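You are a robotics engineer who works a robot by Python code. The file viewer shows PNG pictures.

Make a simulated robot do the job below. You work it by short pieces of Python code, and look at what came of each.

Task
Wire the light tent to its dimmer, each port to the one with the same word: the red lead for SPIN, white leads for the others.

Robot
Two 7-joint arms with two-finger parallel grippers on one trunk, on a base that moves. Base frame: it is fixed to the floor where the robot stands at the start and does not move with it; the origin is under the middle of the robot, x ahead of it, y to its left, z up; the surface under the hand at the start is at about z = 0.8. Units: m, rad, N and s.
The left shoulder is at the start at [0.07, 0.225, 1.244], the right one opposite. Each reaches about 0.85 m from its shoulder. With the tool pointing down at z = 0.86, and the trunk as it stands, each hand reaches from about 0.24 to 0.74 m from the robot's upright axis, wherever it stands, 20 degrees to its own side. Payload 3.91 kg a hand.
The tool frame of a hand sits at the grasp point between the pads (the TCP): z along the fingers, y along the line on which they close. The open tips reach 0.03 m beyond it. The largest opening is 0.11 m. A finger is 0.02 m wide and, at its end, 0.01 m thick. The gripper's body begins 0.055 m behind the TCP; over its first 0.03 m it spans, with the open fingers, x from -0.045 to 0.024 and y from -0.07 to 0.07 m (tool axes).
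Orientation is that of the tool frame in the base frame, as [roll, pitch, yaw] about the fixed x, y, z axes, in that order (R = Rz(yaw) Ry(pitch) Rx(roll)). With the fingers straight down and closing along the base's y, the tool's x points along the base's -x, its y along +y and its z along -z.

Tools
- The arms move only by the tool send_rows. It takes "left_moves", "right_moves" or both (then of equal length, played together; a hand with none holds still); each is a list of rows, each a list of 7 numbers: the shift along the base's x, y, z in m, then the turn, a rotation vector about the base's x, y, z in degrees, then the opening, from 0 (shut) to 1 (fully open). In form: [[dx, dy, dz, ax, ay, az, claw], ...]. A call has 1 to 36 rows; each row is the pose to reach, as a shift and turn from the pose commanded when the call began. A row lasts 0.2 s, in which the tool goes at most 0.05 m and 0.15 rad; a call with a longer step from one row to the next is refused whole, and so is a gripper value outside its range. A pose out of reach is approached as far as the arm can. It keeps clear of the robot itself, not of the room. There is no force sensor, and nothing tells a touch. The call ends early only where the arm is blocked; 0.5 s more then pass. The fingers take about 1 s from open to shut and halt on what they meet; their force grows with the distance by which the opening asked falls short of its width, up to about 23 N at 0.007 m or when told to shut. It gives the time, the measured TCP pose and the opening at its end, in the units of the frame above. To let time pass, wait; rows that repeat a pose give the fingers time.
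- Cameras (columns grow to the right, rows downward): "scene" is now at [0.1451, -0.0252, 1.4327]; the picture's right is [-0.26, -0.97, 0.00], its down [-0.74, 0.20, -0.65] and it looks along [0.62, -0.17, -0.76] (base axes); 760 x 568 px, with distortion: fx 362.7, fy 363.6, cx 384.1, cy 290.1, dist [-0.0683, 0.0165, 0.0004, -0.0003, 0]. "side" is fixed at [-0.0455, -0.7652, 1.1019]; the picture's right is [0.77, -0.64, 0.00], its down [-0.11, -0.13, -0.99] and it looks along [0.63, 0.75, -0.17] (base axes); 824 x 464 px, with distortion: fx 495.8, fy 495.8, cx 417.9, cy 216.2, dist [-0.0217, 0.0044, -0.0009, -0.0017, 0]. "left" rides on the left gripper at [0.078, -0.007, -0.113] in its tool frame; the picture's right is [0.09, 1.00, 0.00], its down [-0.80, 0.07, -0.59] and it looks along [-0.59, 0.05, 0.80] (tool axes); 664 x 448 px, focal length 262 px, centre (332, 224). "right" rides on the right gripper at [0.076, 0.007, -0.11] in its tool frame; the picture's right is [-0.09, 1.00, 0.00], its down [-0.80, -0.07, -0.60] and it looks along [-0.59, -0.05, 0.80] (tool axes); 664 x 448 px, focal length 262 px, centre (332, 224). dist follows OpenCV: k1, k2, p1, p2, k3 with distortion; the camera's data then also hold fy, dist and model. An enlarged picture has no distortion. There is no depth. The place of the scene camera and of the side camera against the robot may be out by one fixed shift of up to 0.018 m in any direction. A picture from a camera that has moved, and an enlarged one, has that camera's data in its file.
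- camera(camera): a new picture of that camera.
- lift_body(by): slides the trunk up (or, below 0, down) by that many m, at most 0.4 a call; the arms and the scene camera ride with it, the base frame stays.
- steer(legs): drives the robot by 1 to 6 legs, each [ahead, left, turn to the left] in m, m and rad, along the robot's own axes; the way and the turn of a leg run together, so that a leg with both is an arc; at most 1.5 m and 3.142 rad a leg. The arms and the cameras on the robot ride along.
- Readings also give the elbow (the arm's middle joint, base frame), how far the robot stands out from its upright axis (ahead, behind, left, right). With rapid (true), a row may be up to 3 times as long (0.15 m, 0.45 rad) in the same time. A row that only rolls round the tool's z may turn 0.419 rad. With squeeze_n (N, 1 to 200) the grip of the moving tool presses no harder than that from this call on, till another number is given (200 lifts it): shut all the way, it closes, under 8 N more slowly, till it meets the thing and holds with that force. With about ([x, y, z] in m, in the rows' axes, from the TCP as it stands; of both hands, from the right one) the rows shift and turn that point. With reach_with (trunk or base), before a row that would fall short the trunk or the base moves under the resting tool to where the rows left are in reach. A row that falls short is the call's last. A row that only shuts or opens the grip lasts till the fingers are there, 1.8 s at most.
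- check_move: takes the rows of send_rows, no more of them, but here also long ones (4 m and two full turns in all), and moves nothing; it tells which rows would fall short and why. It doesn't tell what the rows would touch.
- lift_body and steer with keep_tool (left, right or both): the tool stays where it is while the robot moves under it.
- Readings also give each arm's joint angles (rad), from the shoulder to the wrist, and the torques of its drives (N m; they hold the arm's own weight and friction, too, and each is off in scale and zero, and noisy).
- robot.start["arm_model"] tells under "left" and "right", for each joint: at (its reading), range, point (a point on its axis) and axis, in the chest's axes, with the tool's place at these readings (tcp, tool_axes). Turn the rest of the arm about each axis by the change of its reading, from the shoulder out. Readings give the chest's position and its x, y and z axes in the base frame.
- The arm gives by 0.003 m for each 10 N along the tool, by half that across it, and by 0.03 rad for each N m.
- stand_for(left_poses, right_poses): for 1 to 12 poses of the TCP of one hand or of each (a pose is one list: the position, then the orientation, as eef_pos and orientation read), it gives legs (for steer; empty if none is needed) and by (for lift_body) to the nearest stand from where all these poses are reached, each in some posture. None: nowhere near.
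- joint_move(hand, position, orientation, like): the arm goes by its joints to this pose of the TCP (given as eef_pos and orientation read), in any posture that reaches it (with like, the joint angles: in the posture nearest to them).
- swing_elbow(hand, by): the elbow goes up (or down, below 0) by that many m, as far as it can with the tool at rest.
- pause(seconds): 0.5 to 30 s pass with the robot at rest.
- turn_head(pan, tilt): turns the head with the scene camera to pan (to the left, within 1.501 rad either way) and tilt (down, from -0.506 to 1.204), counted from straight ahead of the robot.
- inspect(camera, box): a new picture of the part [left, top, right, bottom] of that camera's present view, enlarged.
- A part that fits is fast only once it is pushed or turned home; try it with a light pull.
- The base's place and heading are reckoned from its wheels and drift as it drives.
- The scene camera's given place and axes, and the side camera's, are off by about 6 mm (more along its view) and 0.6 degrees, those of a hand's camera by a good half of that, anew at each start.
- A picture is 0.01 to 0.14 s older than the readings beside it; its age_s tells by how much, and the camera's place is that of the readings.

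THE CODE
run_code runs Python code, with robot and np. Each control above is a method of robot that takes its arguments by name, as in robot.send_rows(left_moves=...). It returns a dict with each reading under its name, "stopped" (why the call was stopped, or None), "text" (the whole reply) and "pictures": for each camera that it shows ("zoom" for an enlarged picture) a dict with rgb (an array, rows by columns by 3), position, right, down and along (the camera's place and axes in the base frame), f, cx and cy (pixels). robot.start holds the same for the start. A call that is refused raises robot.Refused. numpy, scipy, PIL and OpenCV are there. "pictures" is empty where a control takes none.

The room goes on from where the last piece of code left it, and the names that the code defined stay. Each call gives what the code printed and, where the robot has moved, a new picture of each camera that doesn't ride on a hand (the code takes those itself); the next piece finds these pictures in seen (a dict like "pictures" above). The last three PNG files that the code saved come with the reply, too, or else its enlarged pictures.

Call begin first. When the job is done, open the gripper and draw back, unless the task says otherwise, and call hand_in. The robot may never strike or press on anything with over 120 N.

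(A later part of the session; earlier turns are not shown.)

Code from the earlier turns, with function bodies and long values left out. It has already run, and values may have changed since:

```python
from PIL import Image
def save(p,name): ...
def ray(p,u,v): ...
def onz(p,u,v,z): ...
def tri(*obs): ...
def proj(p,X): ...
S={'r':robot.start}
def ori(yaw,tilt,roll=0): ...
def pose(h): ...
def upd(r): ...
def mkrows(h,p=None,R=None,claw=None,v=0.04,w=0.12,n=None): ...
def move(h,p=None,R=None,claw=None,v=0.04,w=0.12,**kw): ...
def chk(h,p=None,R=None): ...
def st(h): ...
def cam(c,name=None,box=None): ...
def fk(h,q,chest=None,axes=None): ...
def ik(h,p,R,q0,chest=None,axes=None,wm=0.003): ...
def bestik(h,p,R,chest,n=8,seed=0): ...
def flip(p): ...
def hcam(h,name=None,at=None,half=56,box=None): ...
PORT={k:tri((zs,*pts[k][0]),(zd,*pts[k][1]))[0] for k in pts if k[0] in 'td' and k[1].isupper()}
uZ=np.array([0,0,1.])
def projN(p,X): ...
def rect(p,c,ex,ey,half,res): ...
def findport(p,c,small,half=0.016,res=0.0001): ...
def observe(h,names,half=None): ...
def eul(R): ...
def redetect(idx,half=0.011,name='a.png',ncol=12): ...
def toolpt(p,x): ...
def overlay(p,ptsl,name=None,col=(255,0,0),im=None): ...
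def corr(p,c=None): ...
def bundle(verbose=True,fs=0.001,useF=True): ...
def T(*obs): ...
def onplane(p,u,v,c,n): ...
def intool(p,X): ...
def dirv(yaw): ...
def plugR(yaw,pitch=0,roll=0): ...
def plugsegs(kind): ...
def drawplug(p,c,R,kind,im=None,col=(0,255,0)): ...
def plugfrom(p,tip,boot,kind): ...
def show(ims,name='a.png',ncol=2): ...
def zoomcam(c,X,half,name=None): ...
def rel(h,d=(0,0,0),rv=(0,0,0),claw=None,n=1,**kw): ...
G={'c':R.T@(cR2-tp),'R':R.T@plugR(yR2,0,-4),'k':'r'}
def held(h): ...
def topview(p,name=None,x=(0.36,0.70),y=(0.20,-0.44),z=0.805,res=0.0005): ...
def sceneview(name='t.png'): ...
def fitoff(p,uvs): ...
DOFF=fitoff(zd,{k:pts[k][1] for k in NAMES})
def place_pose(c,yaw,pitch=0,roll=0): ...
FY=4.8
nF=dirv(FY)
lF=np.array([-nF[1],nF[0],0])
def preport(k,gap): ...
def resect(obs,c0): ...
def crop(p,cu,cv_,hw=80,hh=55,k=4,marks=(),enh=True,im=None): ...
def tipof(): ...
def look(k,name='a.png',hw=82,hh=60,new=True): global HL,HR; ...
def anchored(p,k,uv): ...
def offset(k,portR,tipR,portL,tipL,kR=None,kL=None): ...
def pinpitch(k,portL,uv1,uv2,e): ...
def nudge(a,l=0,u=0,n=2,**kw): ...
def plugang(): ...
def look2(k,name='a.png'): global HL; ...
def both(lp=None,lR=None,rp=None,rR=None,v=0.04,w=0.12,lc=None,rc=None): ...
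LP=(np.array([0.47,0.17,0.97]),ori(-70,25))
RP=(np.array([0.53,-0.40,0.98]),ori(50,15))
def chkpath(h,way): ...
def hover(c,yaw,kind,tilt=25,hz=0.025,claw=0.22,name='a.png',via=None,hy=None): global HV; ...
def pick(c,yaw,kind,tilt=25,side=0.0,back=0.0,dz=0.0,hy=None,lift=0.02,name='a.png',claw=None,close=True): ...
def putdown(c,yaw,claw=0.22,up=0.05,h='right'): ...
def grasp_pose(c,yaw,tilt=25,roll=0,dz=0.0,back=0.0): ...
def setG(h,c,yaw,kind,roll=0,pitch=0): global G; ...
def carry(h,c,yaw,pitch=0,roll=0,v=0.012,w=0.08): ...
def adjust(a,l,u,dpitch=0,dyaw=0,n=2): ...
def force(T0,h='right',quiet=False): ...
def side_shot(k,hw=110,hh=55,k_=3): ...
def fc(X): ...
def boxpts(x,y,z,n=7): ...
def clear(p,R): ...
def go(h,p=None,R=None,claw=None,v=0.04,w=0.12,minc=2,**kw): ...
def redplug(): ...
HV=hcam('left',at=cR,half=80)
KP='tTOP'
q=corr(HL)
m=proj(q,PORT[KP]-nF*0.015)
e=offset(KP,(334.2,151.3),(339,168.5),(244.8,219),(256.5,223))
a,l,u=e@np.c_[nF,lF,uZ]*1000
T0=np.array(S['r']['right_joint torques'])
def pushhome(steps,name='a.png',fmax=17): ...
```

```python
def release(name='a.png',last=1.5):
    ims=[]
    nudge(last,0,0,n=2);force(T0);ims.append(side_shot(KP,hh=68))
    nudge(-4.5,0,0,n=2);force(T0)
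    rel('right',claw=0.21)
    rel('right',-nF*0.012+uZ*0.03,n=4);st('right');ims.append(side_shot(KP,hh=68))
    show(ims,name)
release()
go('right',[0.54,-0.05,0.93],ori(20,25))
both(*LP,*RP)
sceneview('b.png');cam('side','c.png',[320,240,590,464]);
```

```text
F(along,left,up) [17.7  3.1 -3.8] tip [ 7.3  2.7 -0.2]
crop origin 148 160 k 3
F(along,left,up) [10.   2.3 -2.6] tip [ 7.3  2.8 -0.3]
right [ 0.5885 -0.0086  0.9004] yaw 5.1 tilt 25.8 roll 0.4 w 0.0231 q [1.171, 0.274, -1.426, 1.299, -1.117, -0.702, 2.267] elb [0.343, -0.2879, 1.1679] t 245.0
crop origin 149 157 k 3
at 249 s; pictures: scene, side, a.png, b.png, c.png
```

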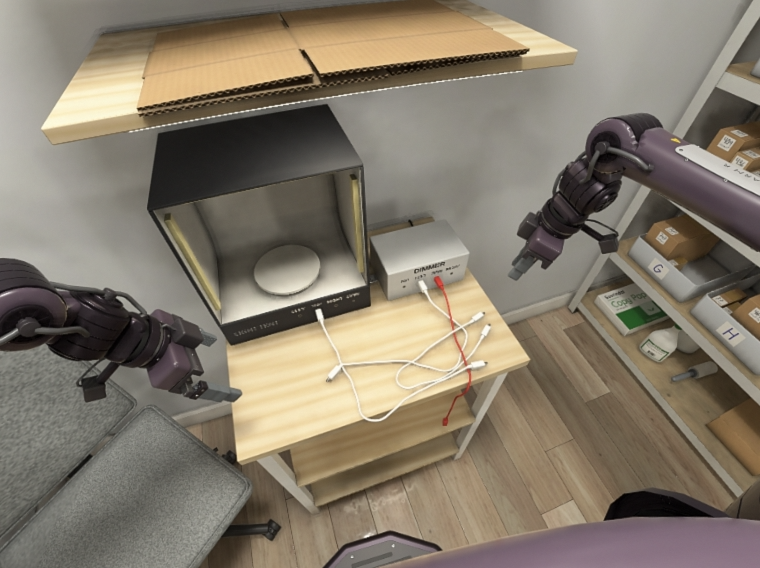

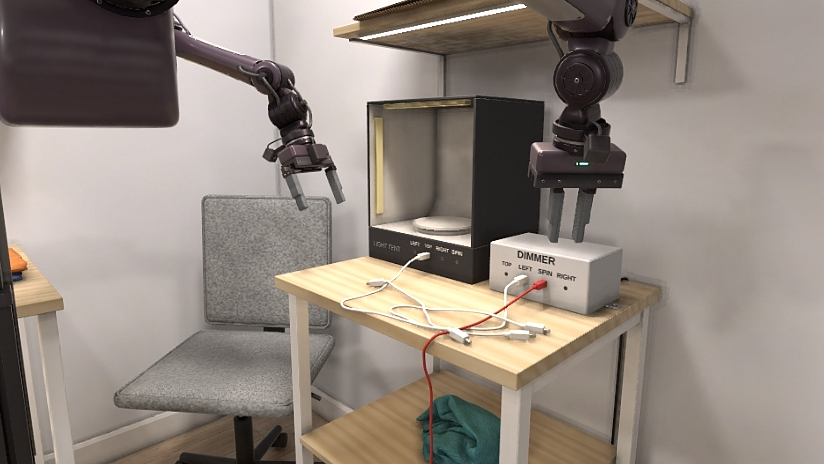

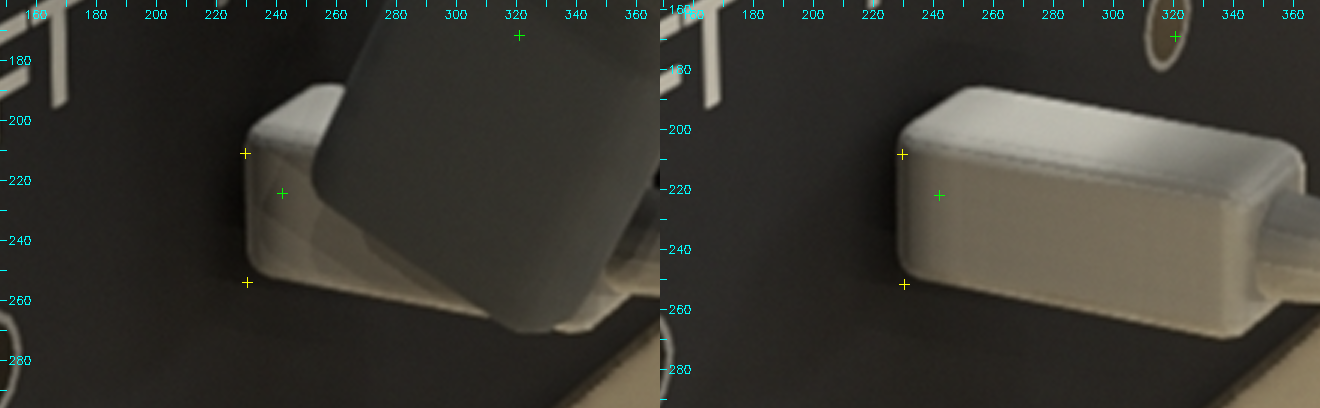

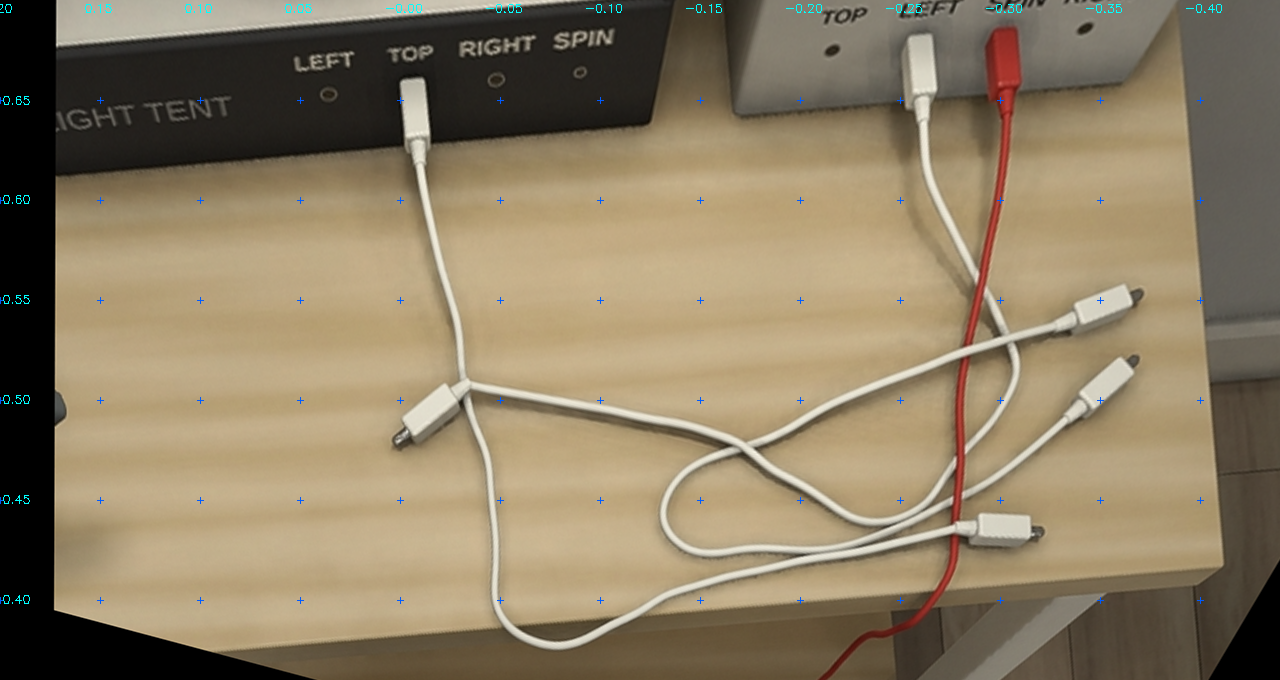

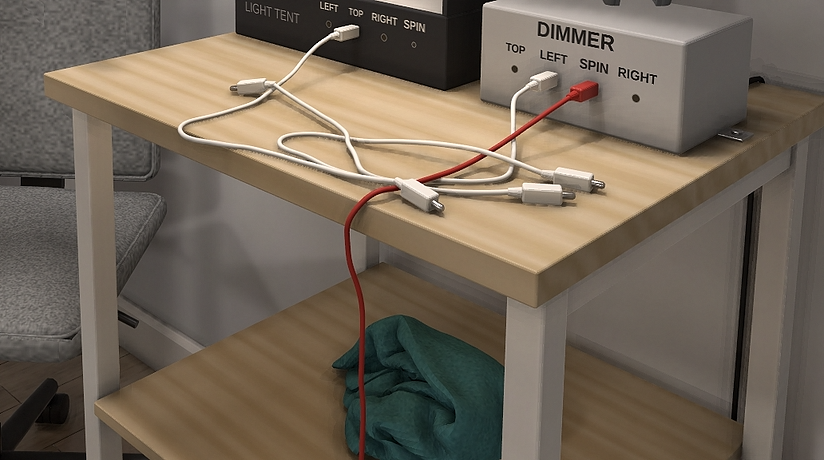

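```python
go('right',[0.50,-0.12,0.92],ori(90,22))
hover([0.490,-0.013],130,'w',tilt=20,hz=0.03,name='b.png')
D1=zoomcam('side',[0.495,-0.02,0.81],69);D1['position']=np.array(D1['position'])+DOFF
u,v=proj(D1,[0.495,-0.02,0.81])
Image.fromarray(crop(D1,u,v,hw=140,hh=70,k=4,enh=False)).save('a.png')
```

```text
right [ 0.4964 -0.021   0.8644] yaw 129.9 tilt 19.9 roll -0.1 w 0.024 q [1.335, 0.272, -1.737, 1.155, -1.199, 0.22, 0.192] elb [0.355, -0.2872, 1.2064] t 255.1
crop origin 258 148 k 4
at 255 s; pictures: scene, side, b.png, a.png
```

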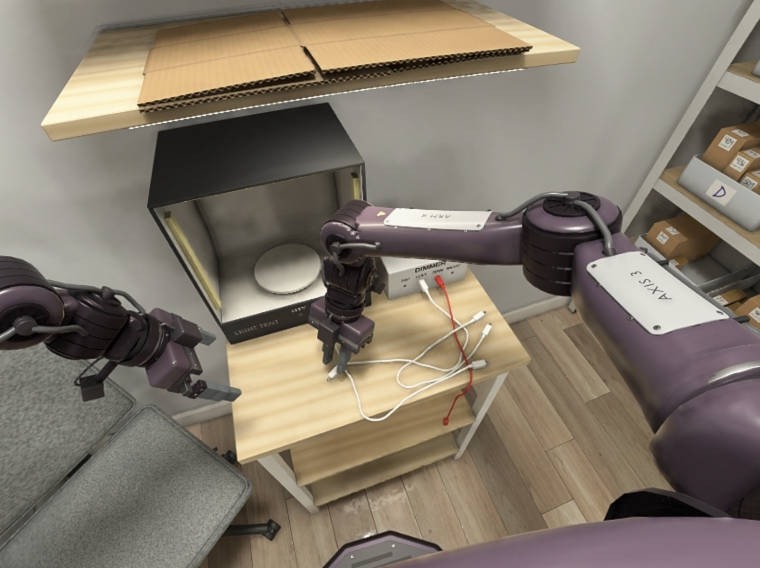

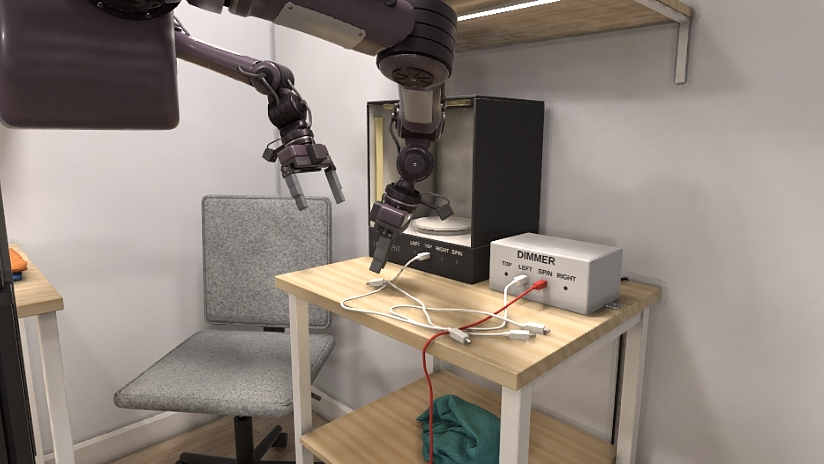

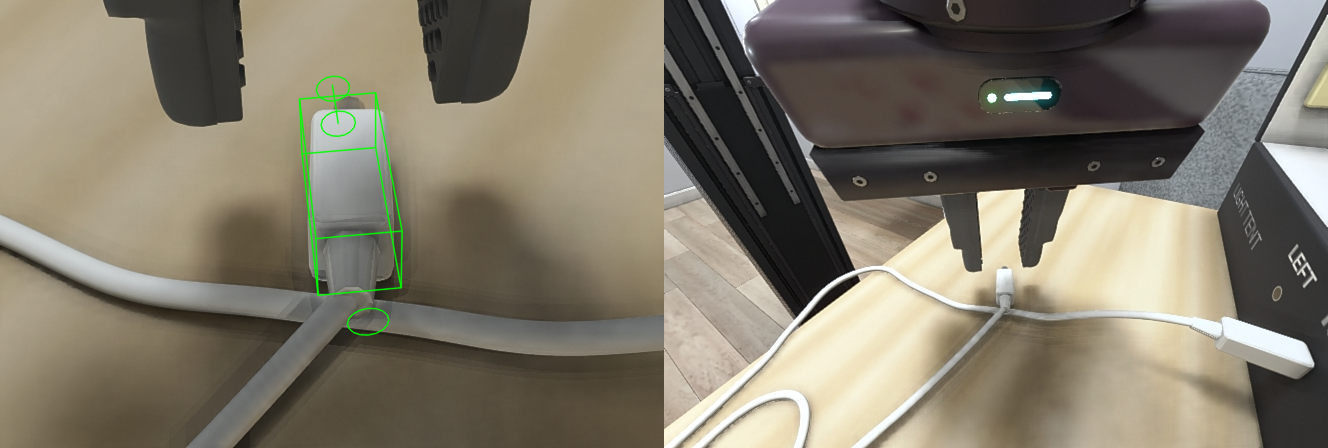

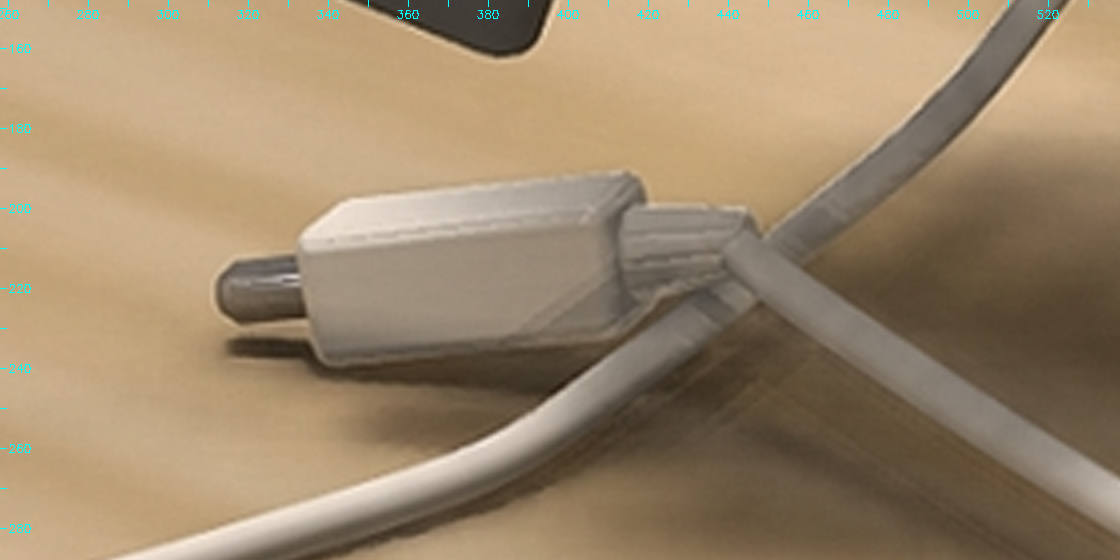

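```python
a,ra=T((HV,348,108),(D1,312.5,221));b,rb=T((HV,351,298),(D1,444,209))
d=a-b;L=np.linalg.norm(d);d/=L;yaw=np.degrees(np.arctan2(d[1],d[0]));pit=np.degrees(np.arcsin(d[2]));c=(a+b)/2
print(a,ra,b,rb,L,yaw,pit,c)
for uv in((348,108),(351,298)): print(onz(corr(HV),*uv,0.806),onz(corr(HV),*uv,0.812))
show([drawplug(HV,c,plugR(yaw,pit),'w')],'a.png',1)
```

```text
[0.4786 0.0042 0.8056] [0.0012, 0.0012] [ 0.5042 -0.0336  0.8142] [0.0004, 0.0004] 0.046418395965894886 124.1551850827552 -10.693008601034304 [ 0.4914 -0.0147  0.8099]
[0.4799 0.0024 0.806 ] [ 0.4834 -0.0028  0.812 ]
[ 0.5009 -0.0287  0.806 ] [ 0.5036 -0.0326  0.812 ]
at 255 s; pictures: a.png
```

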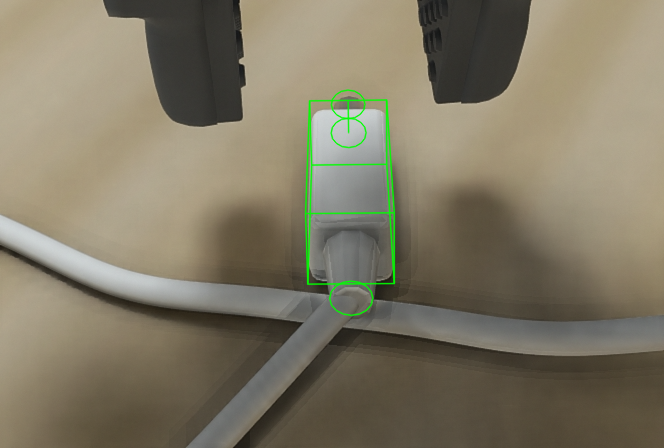

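```python
c=np.array([0.4916,-0.015,0.8095])
pick(c,124.2,'w',tilt=15,dz=0.0028,lift=0.03)
G['R']=np.c_[[-np.cos(np.radians(25)),0,np.sin(np.radians(25))],[0,1,0],[-np.sin(np.radians(25)),0,-np.cos(np.radians(25))]];print(G)
```

```text
right [ 0.4956 -0.0207  0.838 ] yaw 124.3 tilt 14.7 roll 0.3 w 0.024 q [1.292, 0.25, -1.751, 1.154, -1.159, 0.098, 0.304] elb [0.3529, -0.2793, 1.1907] t 257.5
{'c': array([0.0008, 0.    , 0.0295]), 'R': array([[-0.9651,  0.    , -0.2619],
       [ 0.    ,  1.    ,  0.    ],
       [ 0.2619,  0.    , -0.9651]]), 'k': 'w'}
right [ 0.4945 -0.0215  0.8683] yaw 124.3 tilt 15.1 roll 0.0 w 0.0108 q [1.333, 0.291, -1.712, 1.236, -1.206, 0.098, 0.34] elb [0.354, -0.2922, 1.2071] t 260.2
{'c': array([0.0008, 0.    , 0.0295]), 'R': array([[-0.9063,  0.    , -0.4226],
       [ 0.    ,  1.    ,  0.    ],
       [ 0.4226,  0.    , -0.9063]]), 'k': 'w'}
at 260 s; pictures: scene, side, a.png
```

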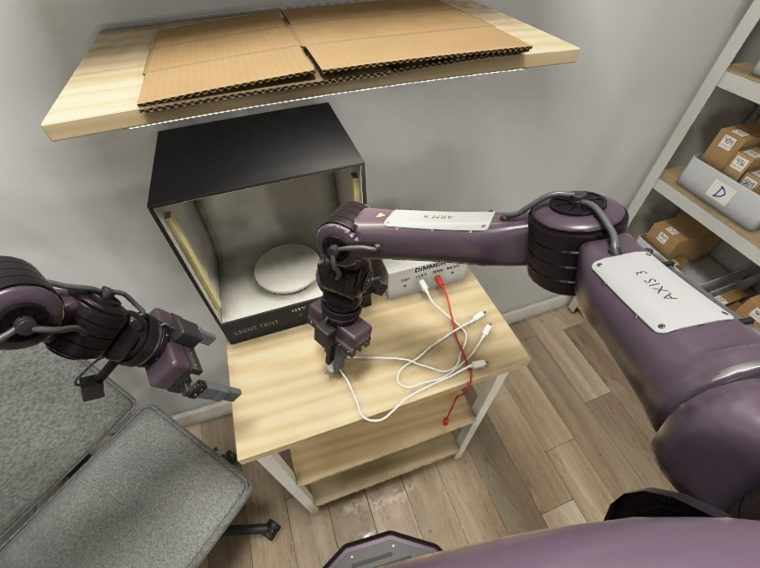

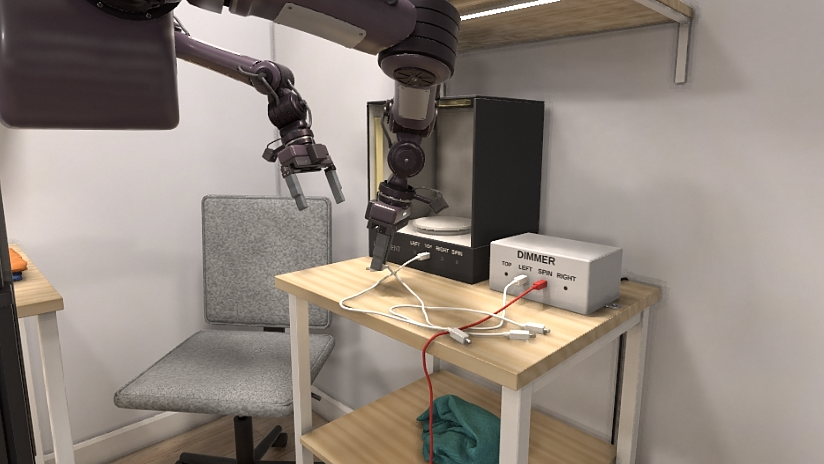

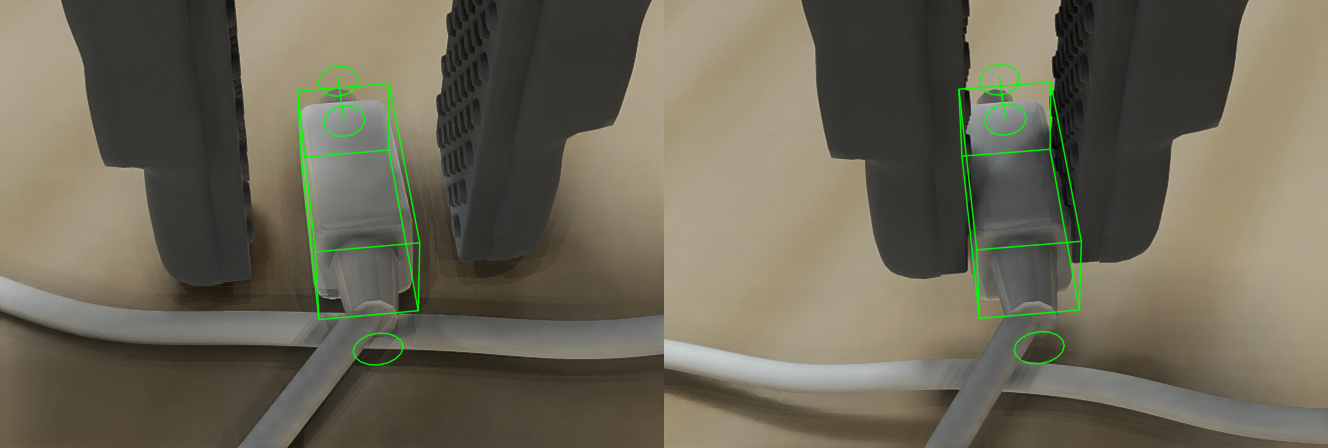

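```python
carry('right',[0.505,0.015,0.848],85)
carry('right',[0.545,0.04,0.848],45)
KP='tLEFT';carry('right',preport(KP,0.012)+lF*0.004,15);carry('right',preport(KP,0.012),FY);st('right')
sceneview('b.png')
go('left',[0.51,0.195,0.905],ori(-68,30));st('left')
look(KP,'a.png')
def slopeview(name='c.png',gap=0.012):
    q=corr(HL);m=proj(q,PORT[KP]-nF*(0.012+gap))
    Image.fromarray(crop(HL,*m,hw=150,hh=70,k=4,enh=False,marks=[(proj(q,PORT[KP]+lF*0.006-uZ*0.006-nF*(d+gap)),(255,255,0)) for d in(0.01,0.02,0.03,0.04)])).save(name)
slopeview()
```

```text
right [0.5765 0.0269 0.8687] yaw 4.9 tilt 25.2 roll 0.1 w 0.0108 q [1.026, 0.159, -1.307, 1.189, -1.061, -0.852, 2.135] elb [0.3301, -0.2515, 1.1243] t 267.4
left [0.5121 0.1944 0.9053] yaw -67.8 tilt 30.0 roll 0.5 w 0.11 q [1.656, 0.97, -2.159, 1.738, -0.569, 0.175, 1.162] elb [0.2556, 0.4649, 1.2782] t 268.9
port [350.5 154.9] tip [367.9 201.4]
crop origin 277 118 k 4
port [243.3 222.8] tip [301.  227.8]
crop origin 190 165 k 4
crop origin 195 171 k 4
at 269 s; pictures: scene, side, b.png, a.png, c.png
```

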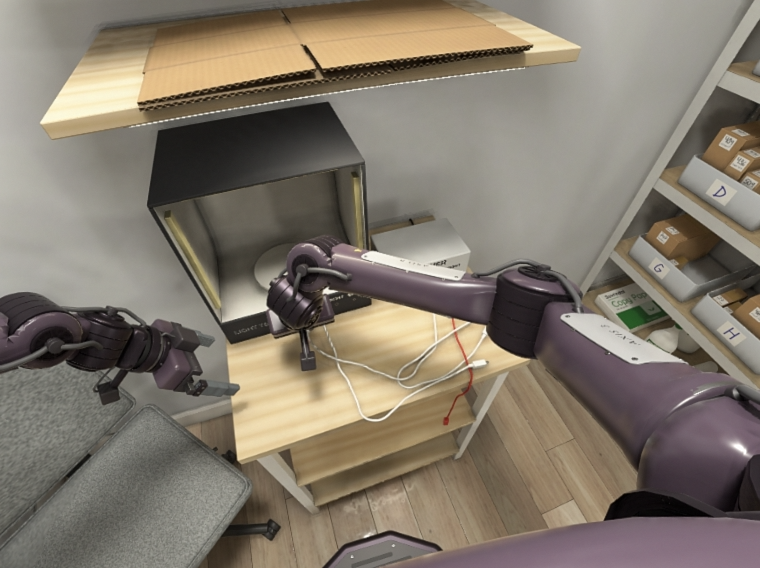

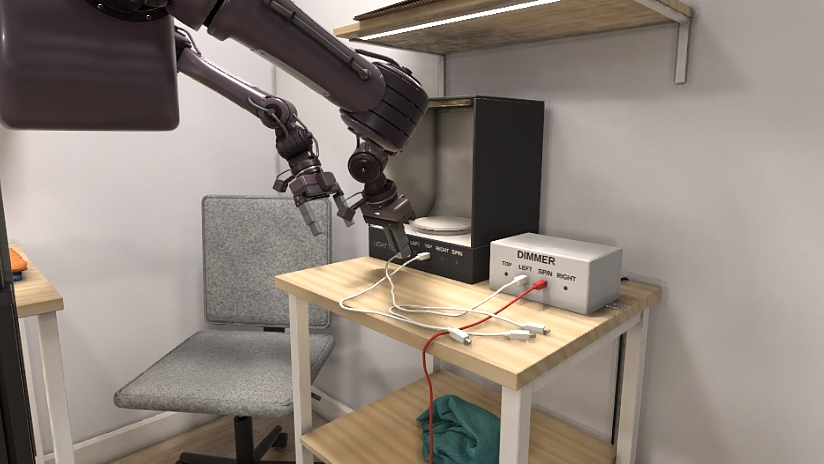

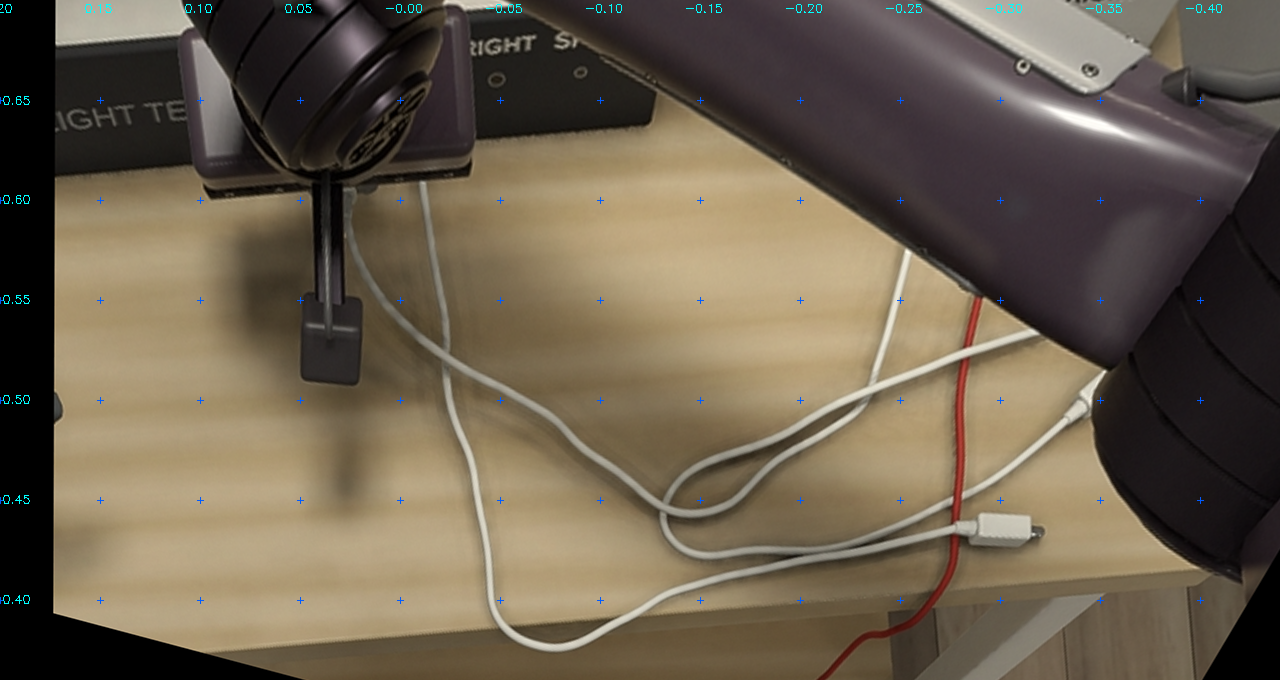

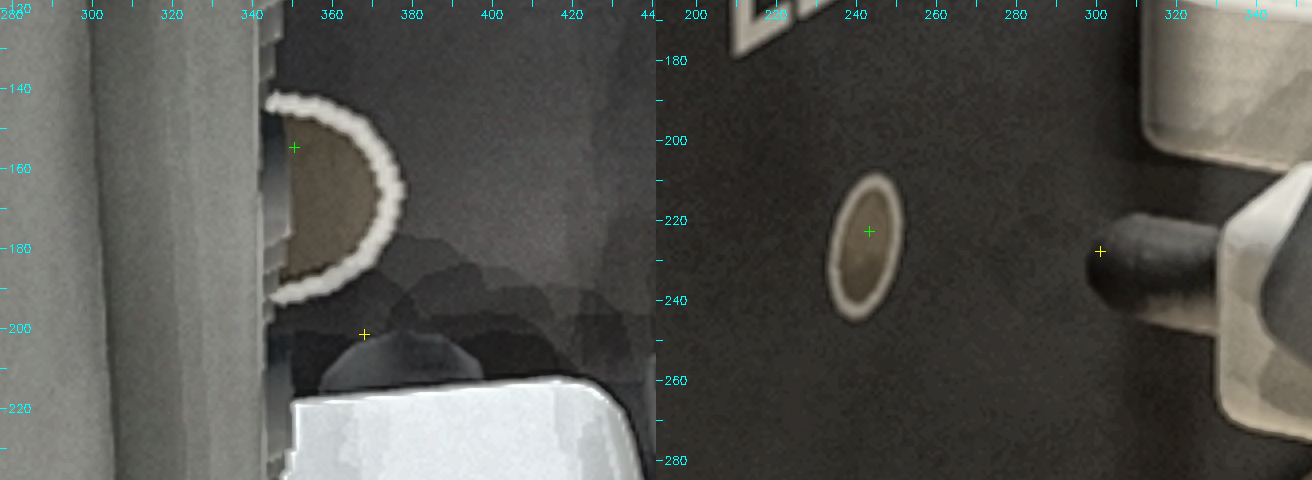

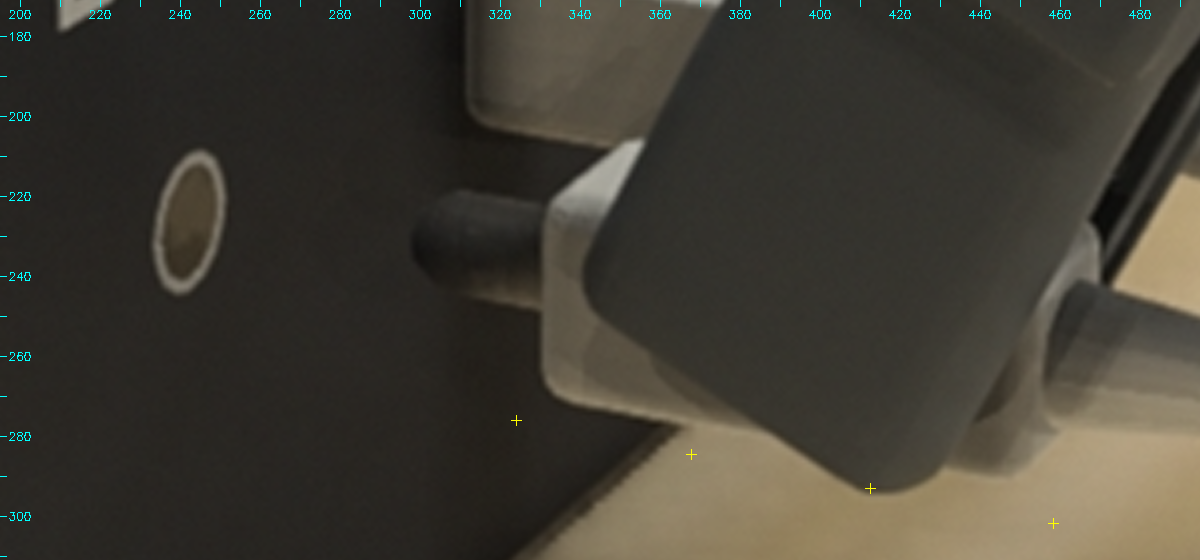

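```python
e=offset(KP,(348.3,167.5),(377,215.5),(242.3,226.7),(300.5,231))
a,l,u=e@np.c_[nF,lF,uZ]*1000
adjust(-a-3,-l,-u,dpitch=1.0,n=3);look(KP,'a.png')
```

```text
tip - port: along -12.64 left -2.65 up 0.26 mm; res [0.0001, 0.0001]
port [347.8 146.3] tip [331.  145.6]
crop origin 257 86 k 4
port [243.4 223.2] tip [246.4 221.7]
crop origin 163 162 k 4
at 270 s; pictures: scene, side, a.png
```

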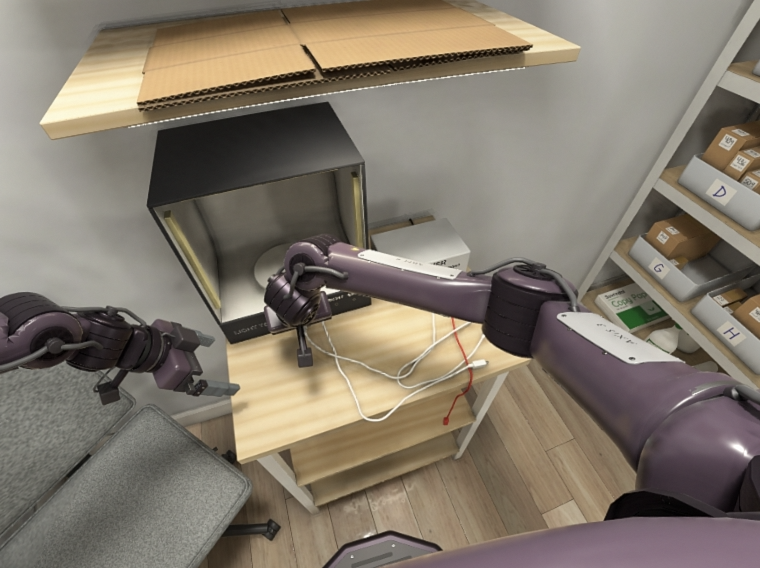

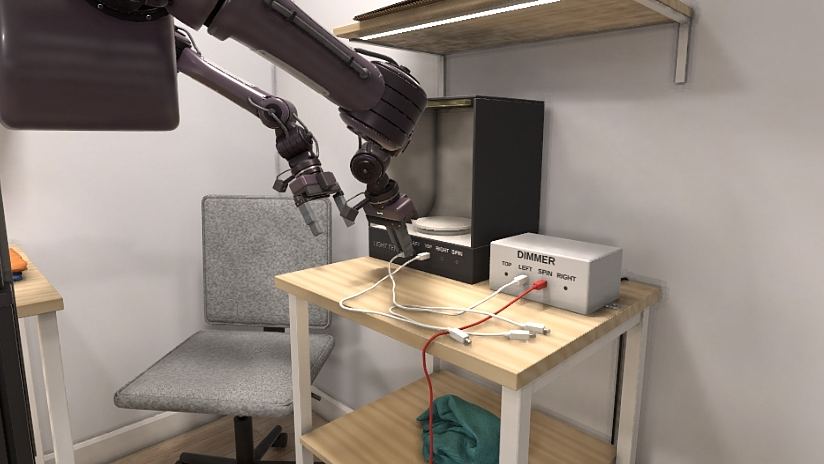

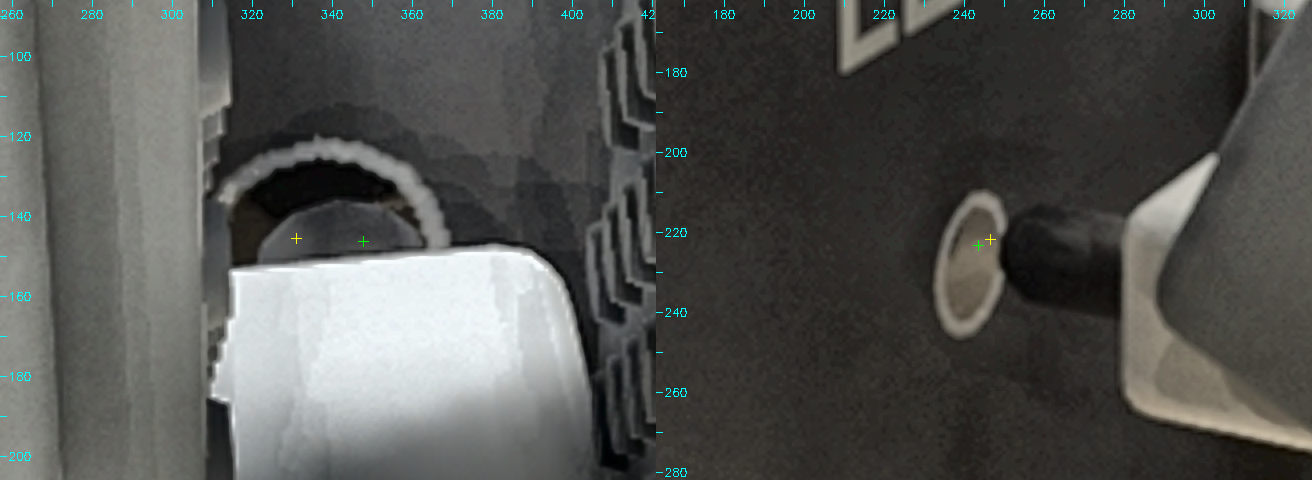

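```python
e=offset(KP,(338.7,147),(342,150.5),(241.7,228),(251.7,225))
a,l,u=e@np.c_[nF,lF,uZ]*1000
T0=np.array(S['r']['right_joint torques'])
nudge(0.5,-l,-u,n=1);nudge(-a+2.5,0,0,n=3);force(T0);look(KP)
```

```text
tip - port: along -2.33 left -0.24 up 0.94 mm; res [0.0001, 0.0001]
F(along,left,up) [ 1.5 -0.7  1.2] tip [1.6 2.3 0. ]
port [347.5 143.5] tip [327.9 138.2]
crop origin 256 81 k 4
port [242.6 224.1] tip [231.2 226.1]
crop origin 155 165 k 4
at 271 s; pictures: scene, side, a.png
```

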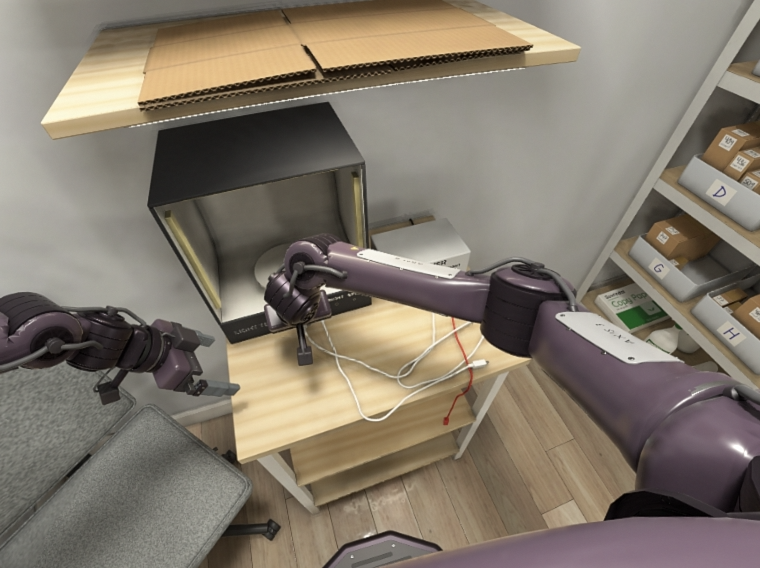

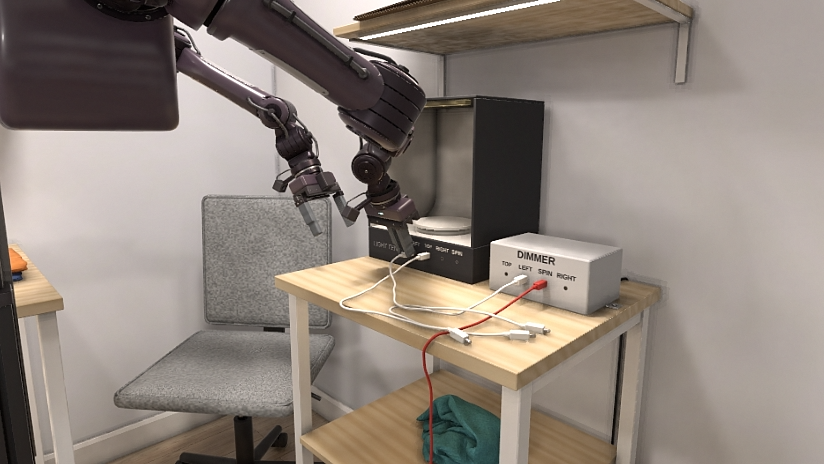

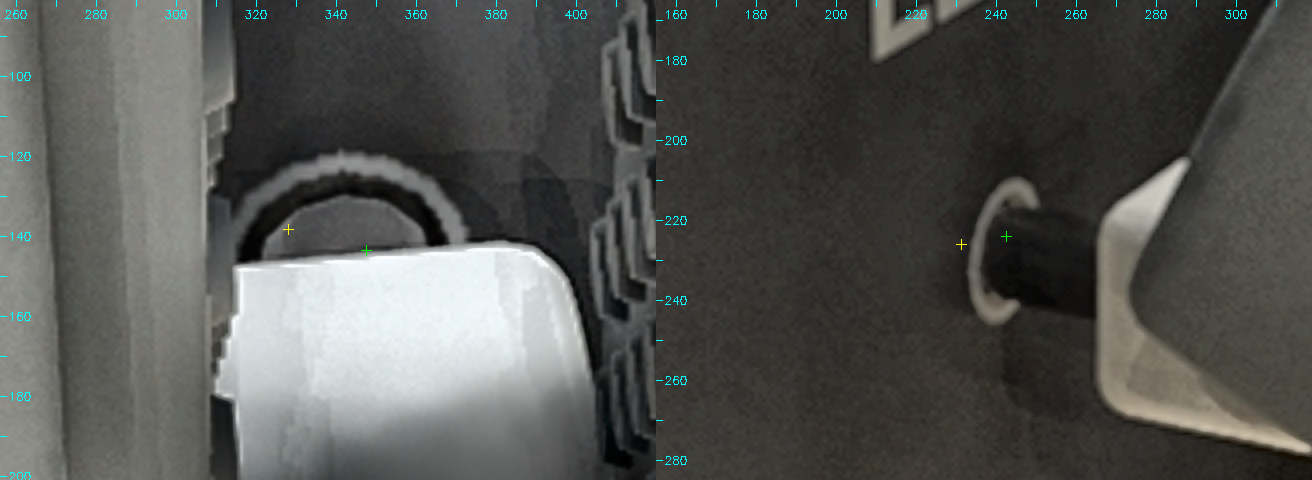

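```python
pushhome((4,4,3,1.5))
```

```text
F(along,left,up) [ 7.6  0.4 -1.3] tip [ 3.7  1.8 -0.9]
crop origin 147 159 k 3
F(along,left,up) [10.2  1.3 -2.2] tip [ 6.5  0.5 -0.7]
crop origin 148 159 k 3
F(along,left,up) [ 9.8  1.1 -1.2] tip [10.5  1.1 -1.2]
crop origin 147 160 k 3
F(along,left,up) [13.8  1.  -2. ] tip [10.6  1.1 -1.2]
crop origin 146 158 k 3
at 274 s; pictures: scene, side, a.png
```

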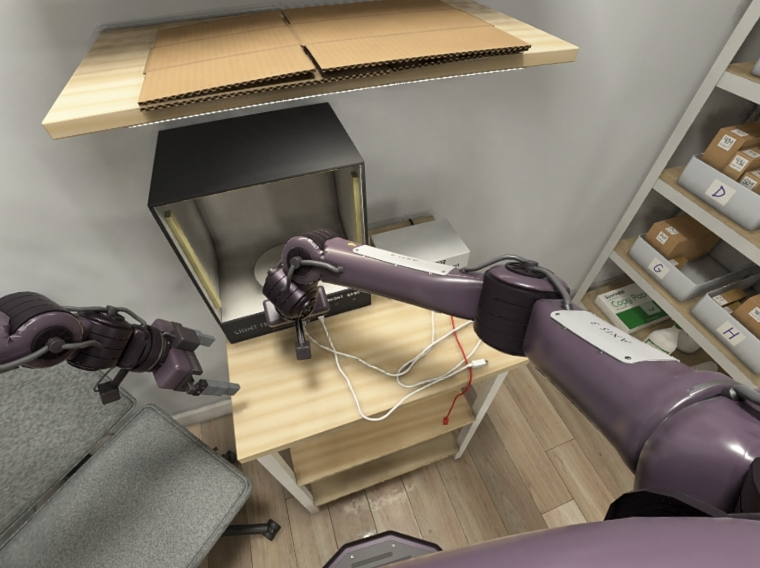

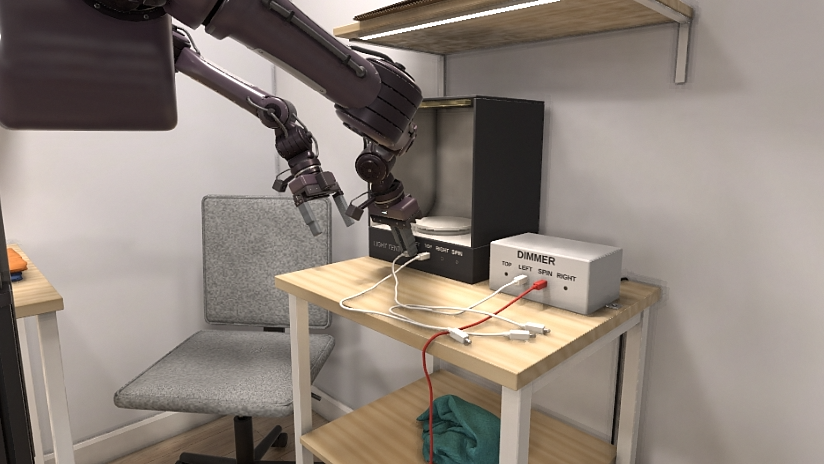

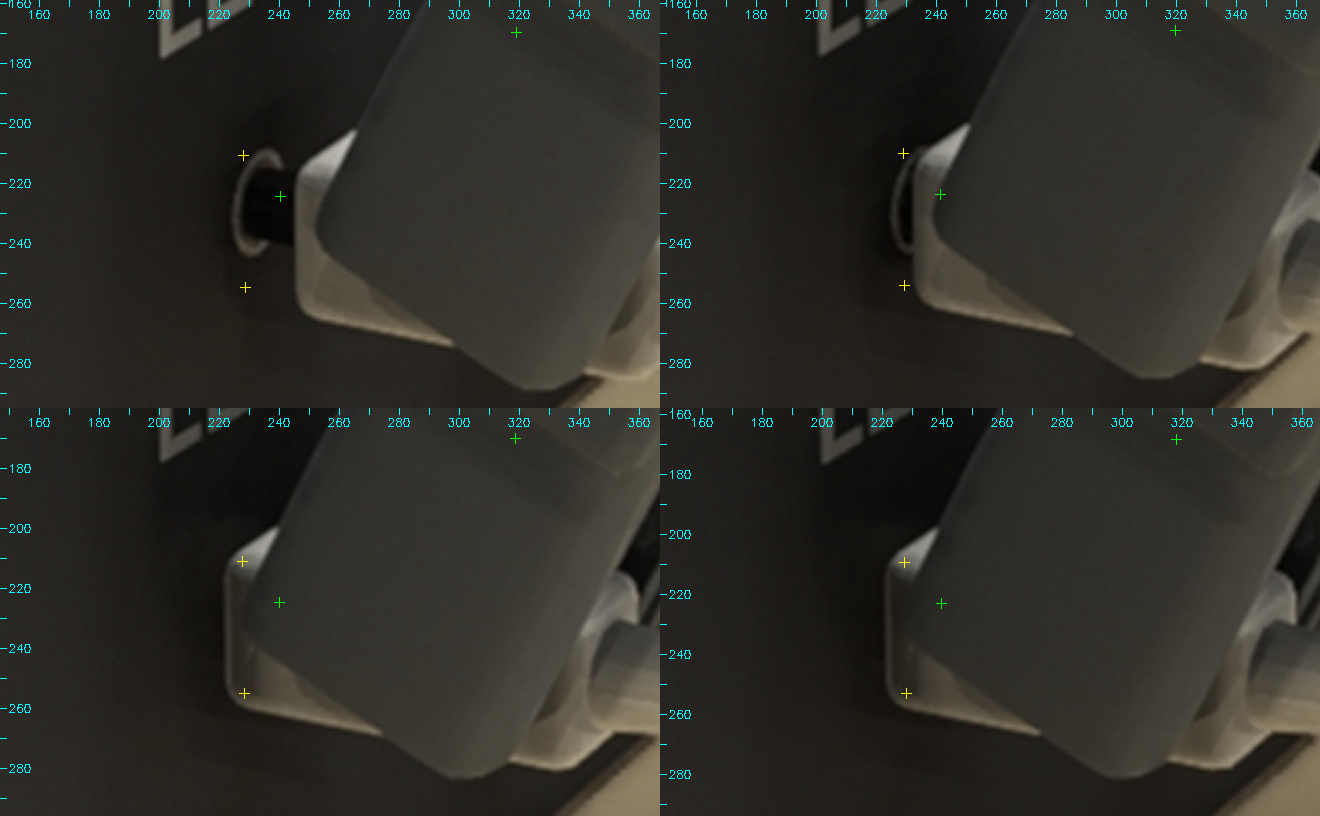

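```python
release()
go('right',[0.54,-0.02,0.93],ori(20,25))
both(*LP,*RP)
sceneview('b.png');cam('side','c.png',[400,270,560,360])
for nm,c,y in[('B2',[0.434,-0.302],-90),('C1',[0.546,-0.352],-65),('C2',[0.505,-0.353],-45)]:
    gp,gR=grasp_pose(c,y+180,tilt=-28)
    print(nm,clear(gp,gR),chkpath('right',[(gp+[0,0,0.06],gR),(gp,gR)])[:200])
for k in('tRIGHT','dTOP','dRIGHT'):
    gR=ori(185,-28);gp=PORT[k]-nF*0.014-0.03*gR[:,2]
    print(k,clear(gp,gR),chkpath('right',[([0.5,-0.3,0.92],ori(120,-20)),(gp-nF*0.06,gR),(gp,gR)])[:200])
```

```text
F(along,left,up) [18.9  2.8 -3.4] tip [10.5  1.1 -1.3]
crop origin 151 158 k 3
F(along,left,up) [10.   1.4 -2.7] tip [10.6  1.2 -1.2]
right [0.5882 0.0316 0.8969] yaw 4.8 tilt 26.0 roll -0.0 w 0.0231 q [1.061, 0.14, -1.258, 1.185, -1.133, -0.864, 2.155] elb [0.3351, -0.2485, 1.1347] t 277.2
crop origin 149 160 k 3
B2 {'dimmer': 146, 'tentbase': 162, 'tentR': 160, 'tentL': 346, 'tentT': 198} every row is in reach
C1 {'dimmer': 57, 'tentbase': 135, 'tentR': 134, 'tentL': 377, 'tentT': 175} every row is in reach
C2 {'dimmer': 115, 'tentbase': 190, 'tentR': 190, 'tentL': 428, 'tentT': 225} every row is in reach
tRIGHT {'dimmer': 72, 'tentbase': 56, 'tentR': 27, 'tentL': 162, 'tentT': 71} every row is in reach
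dTOP {'dimmer': 46, 'tentbase': 59, 'tentR': 36, 'tentL': 319, 'tentT': 96} every row is in reach
dRIGHT {'dimmer': 47, 'tentbase': 146, 'tentR': 139, 'tentL': 438, 'tentT': 185} every row is in reach
at 281 s; pictures: scene, side, a.png, b.png, c.png
```

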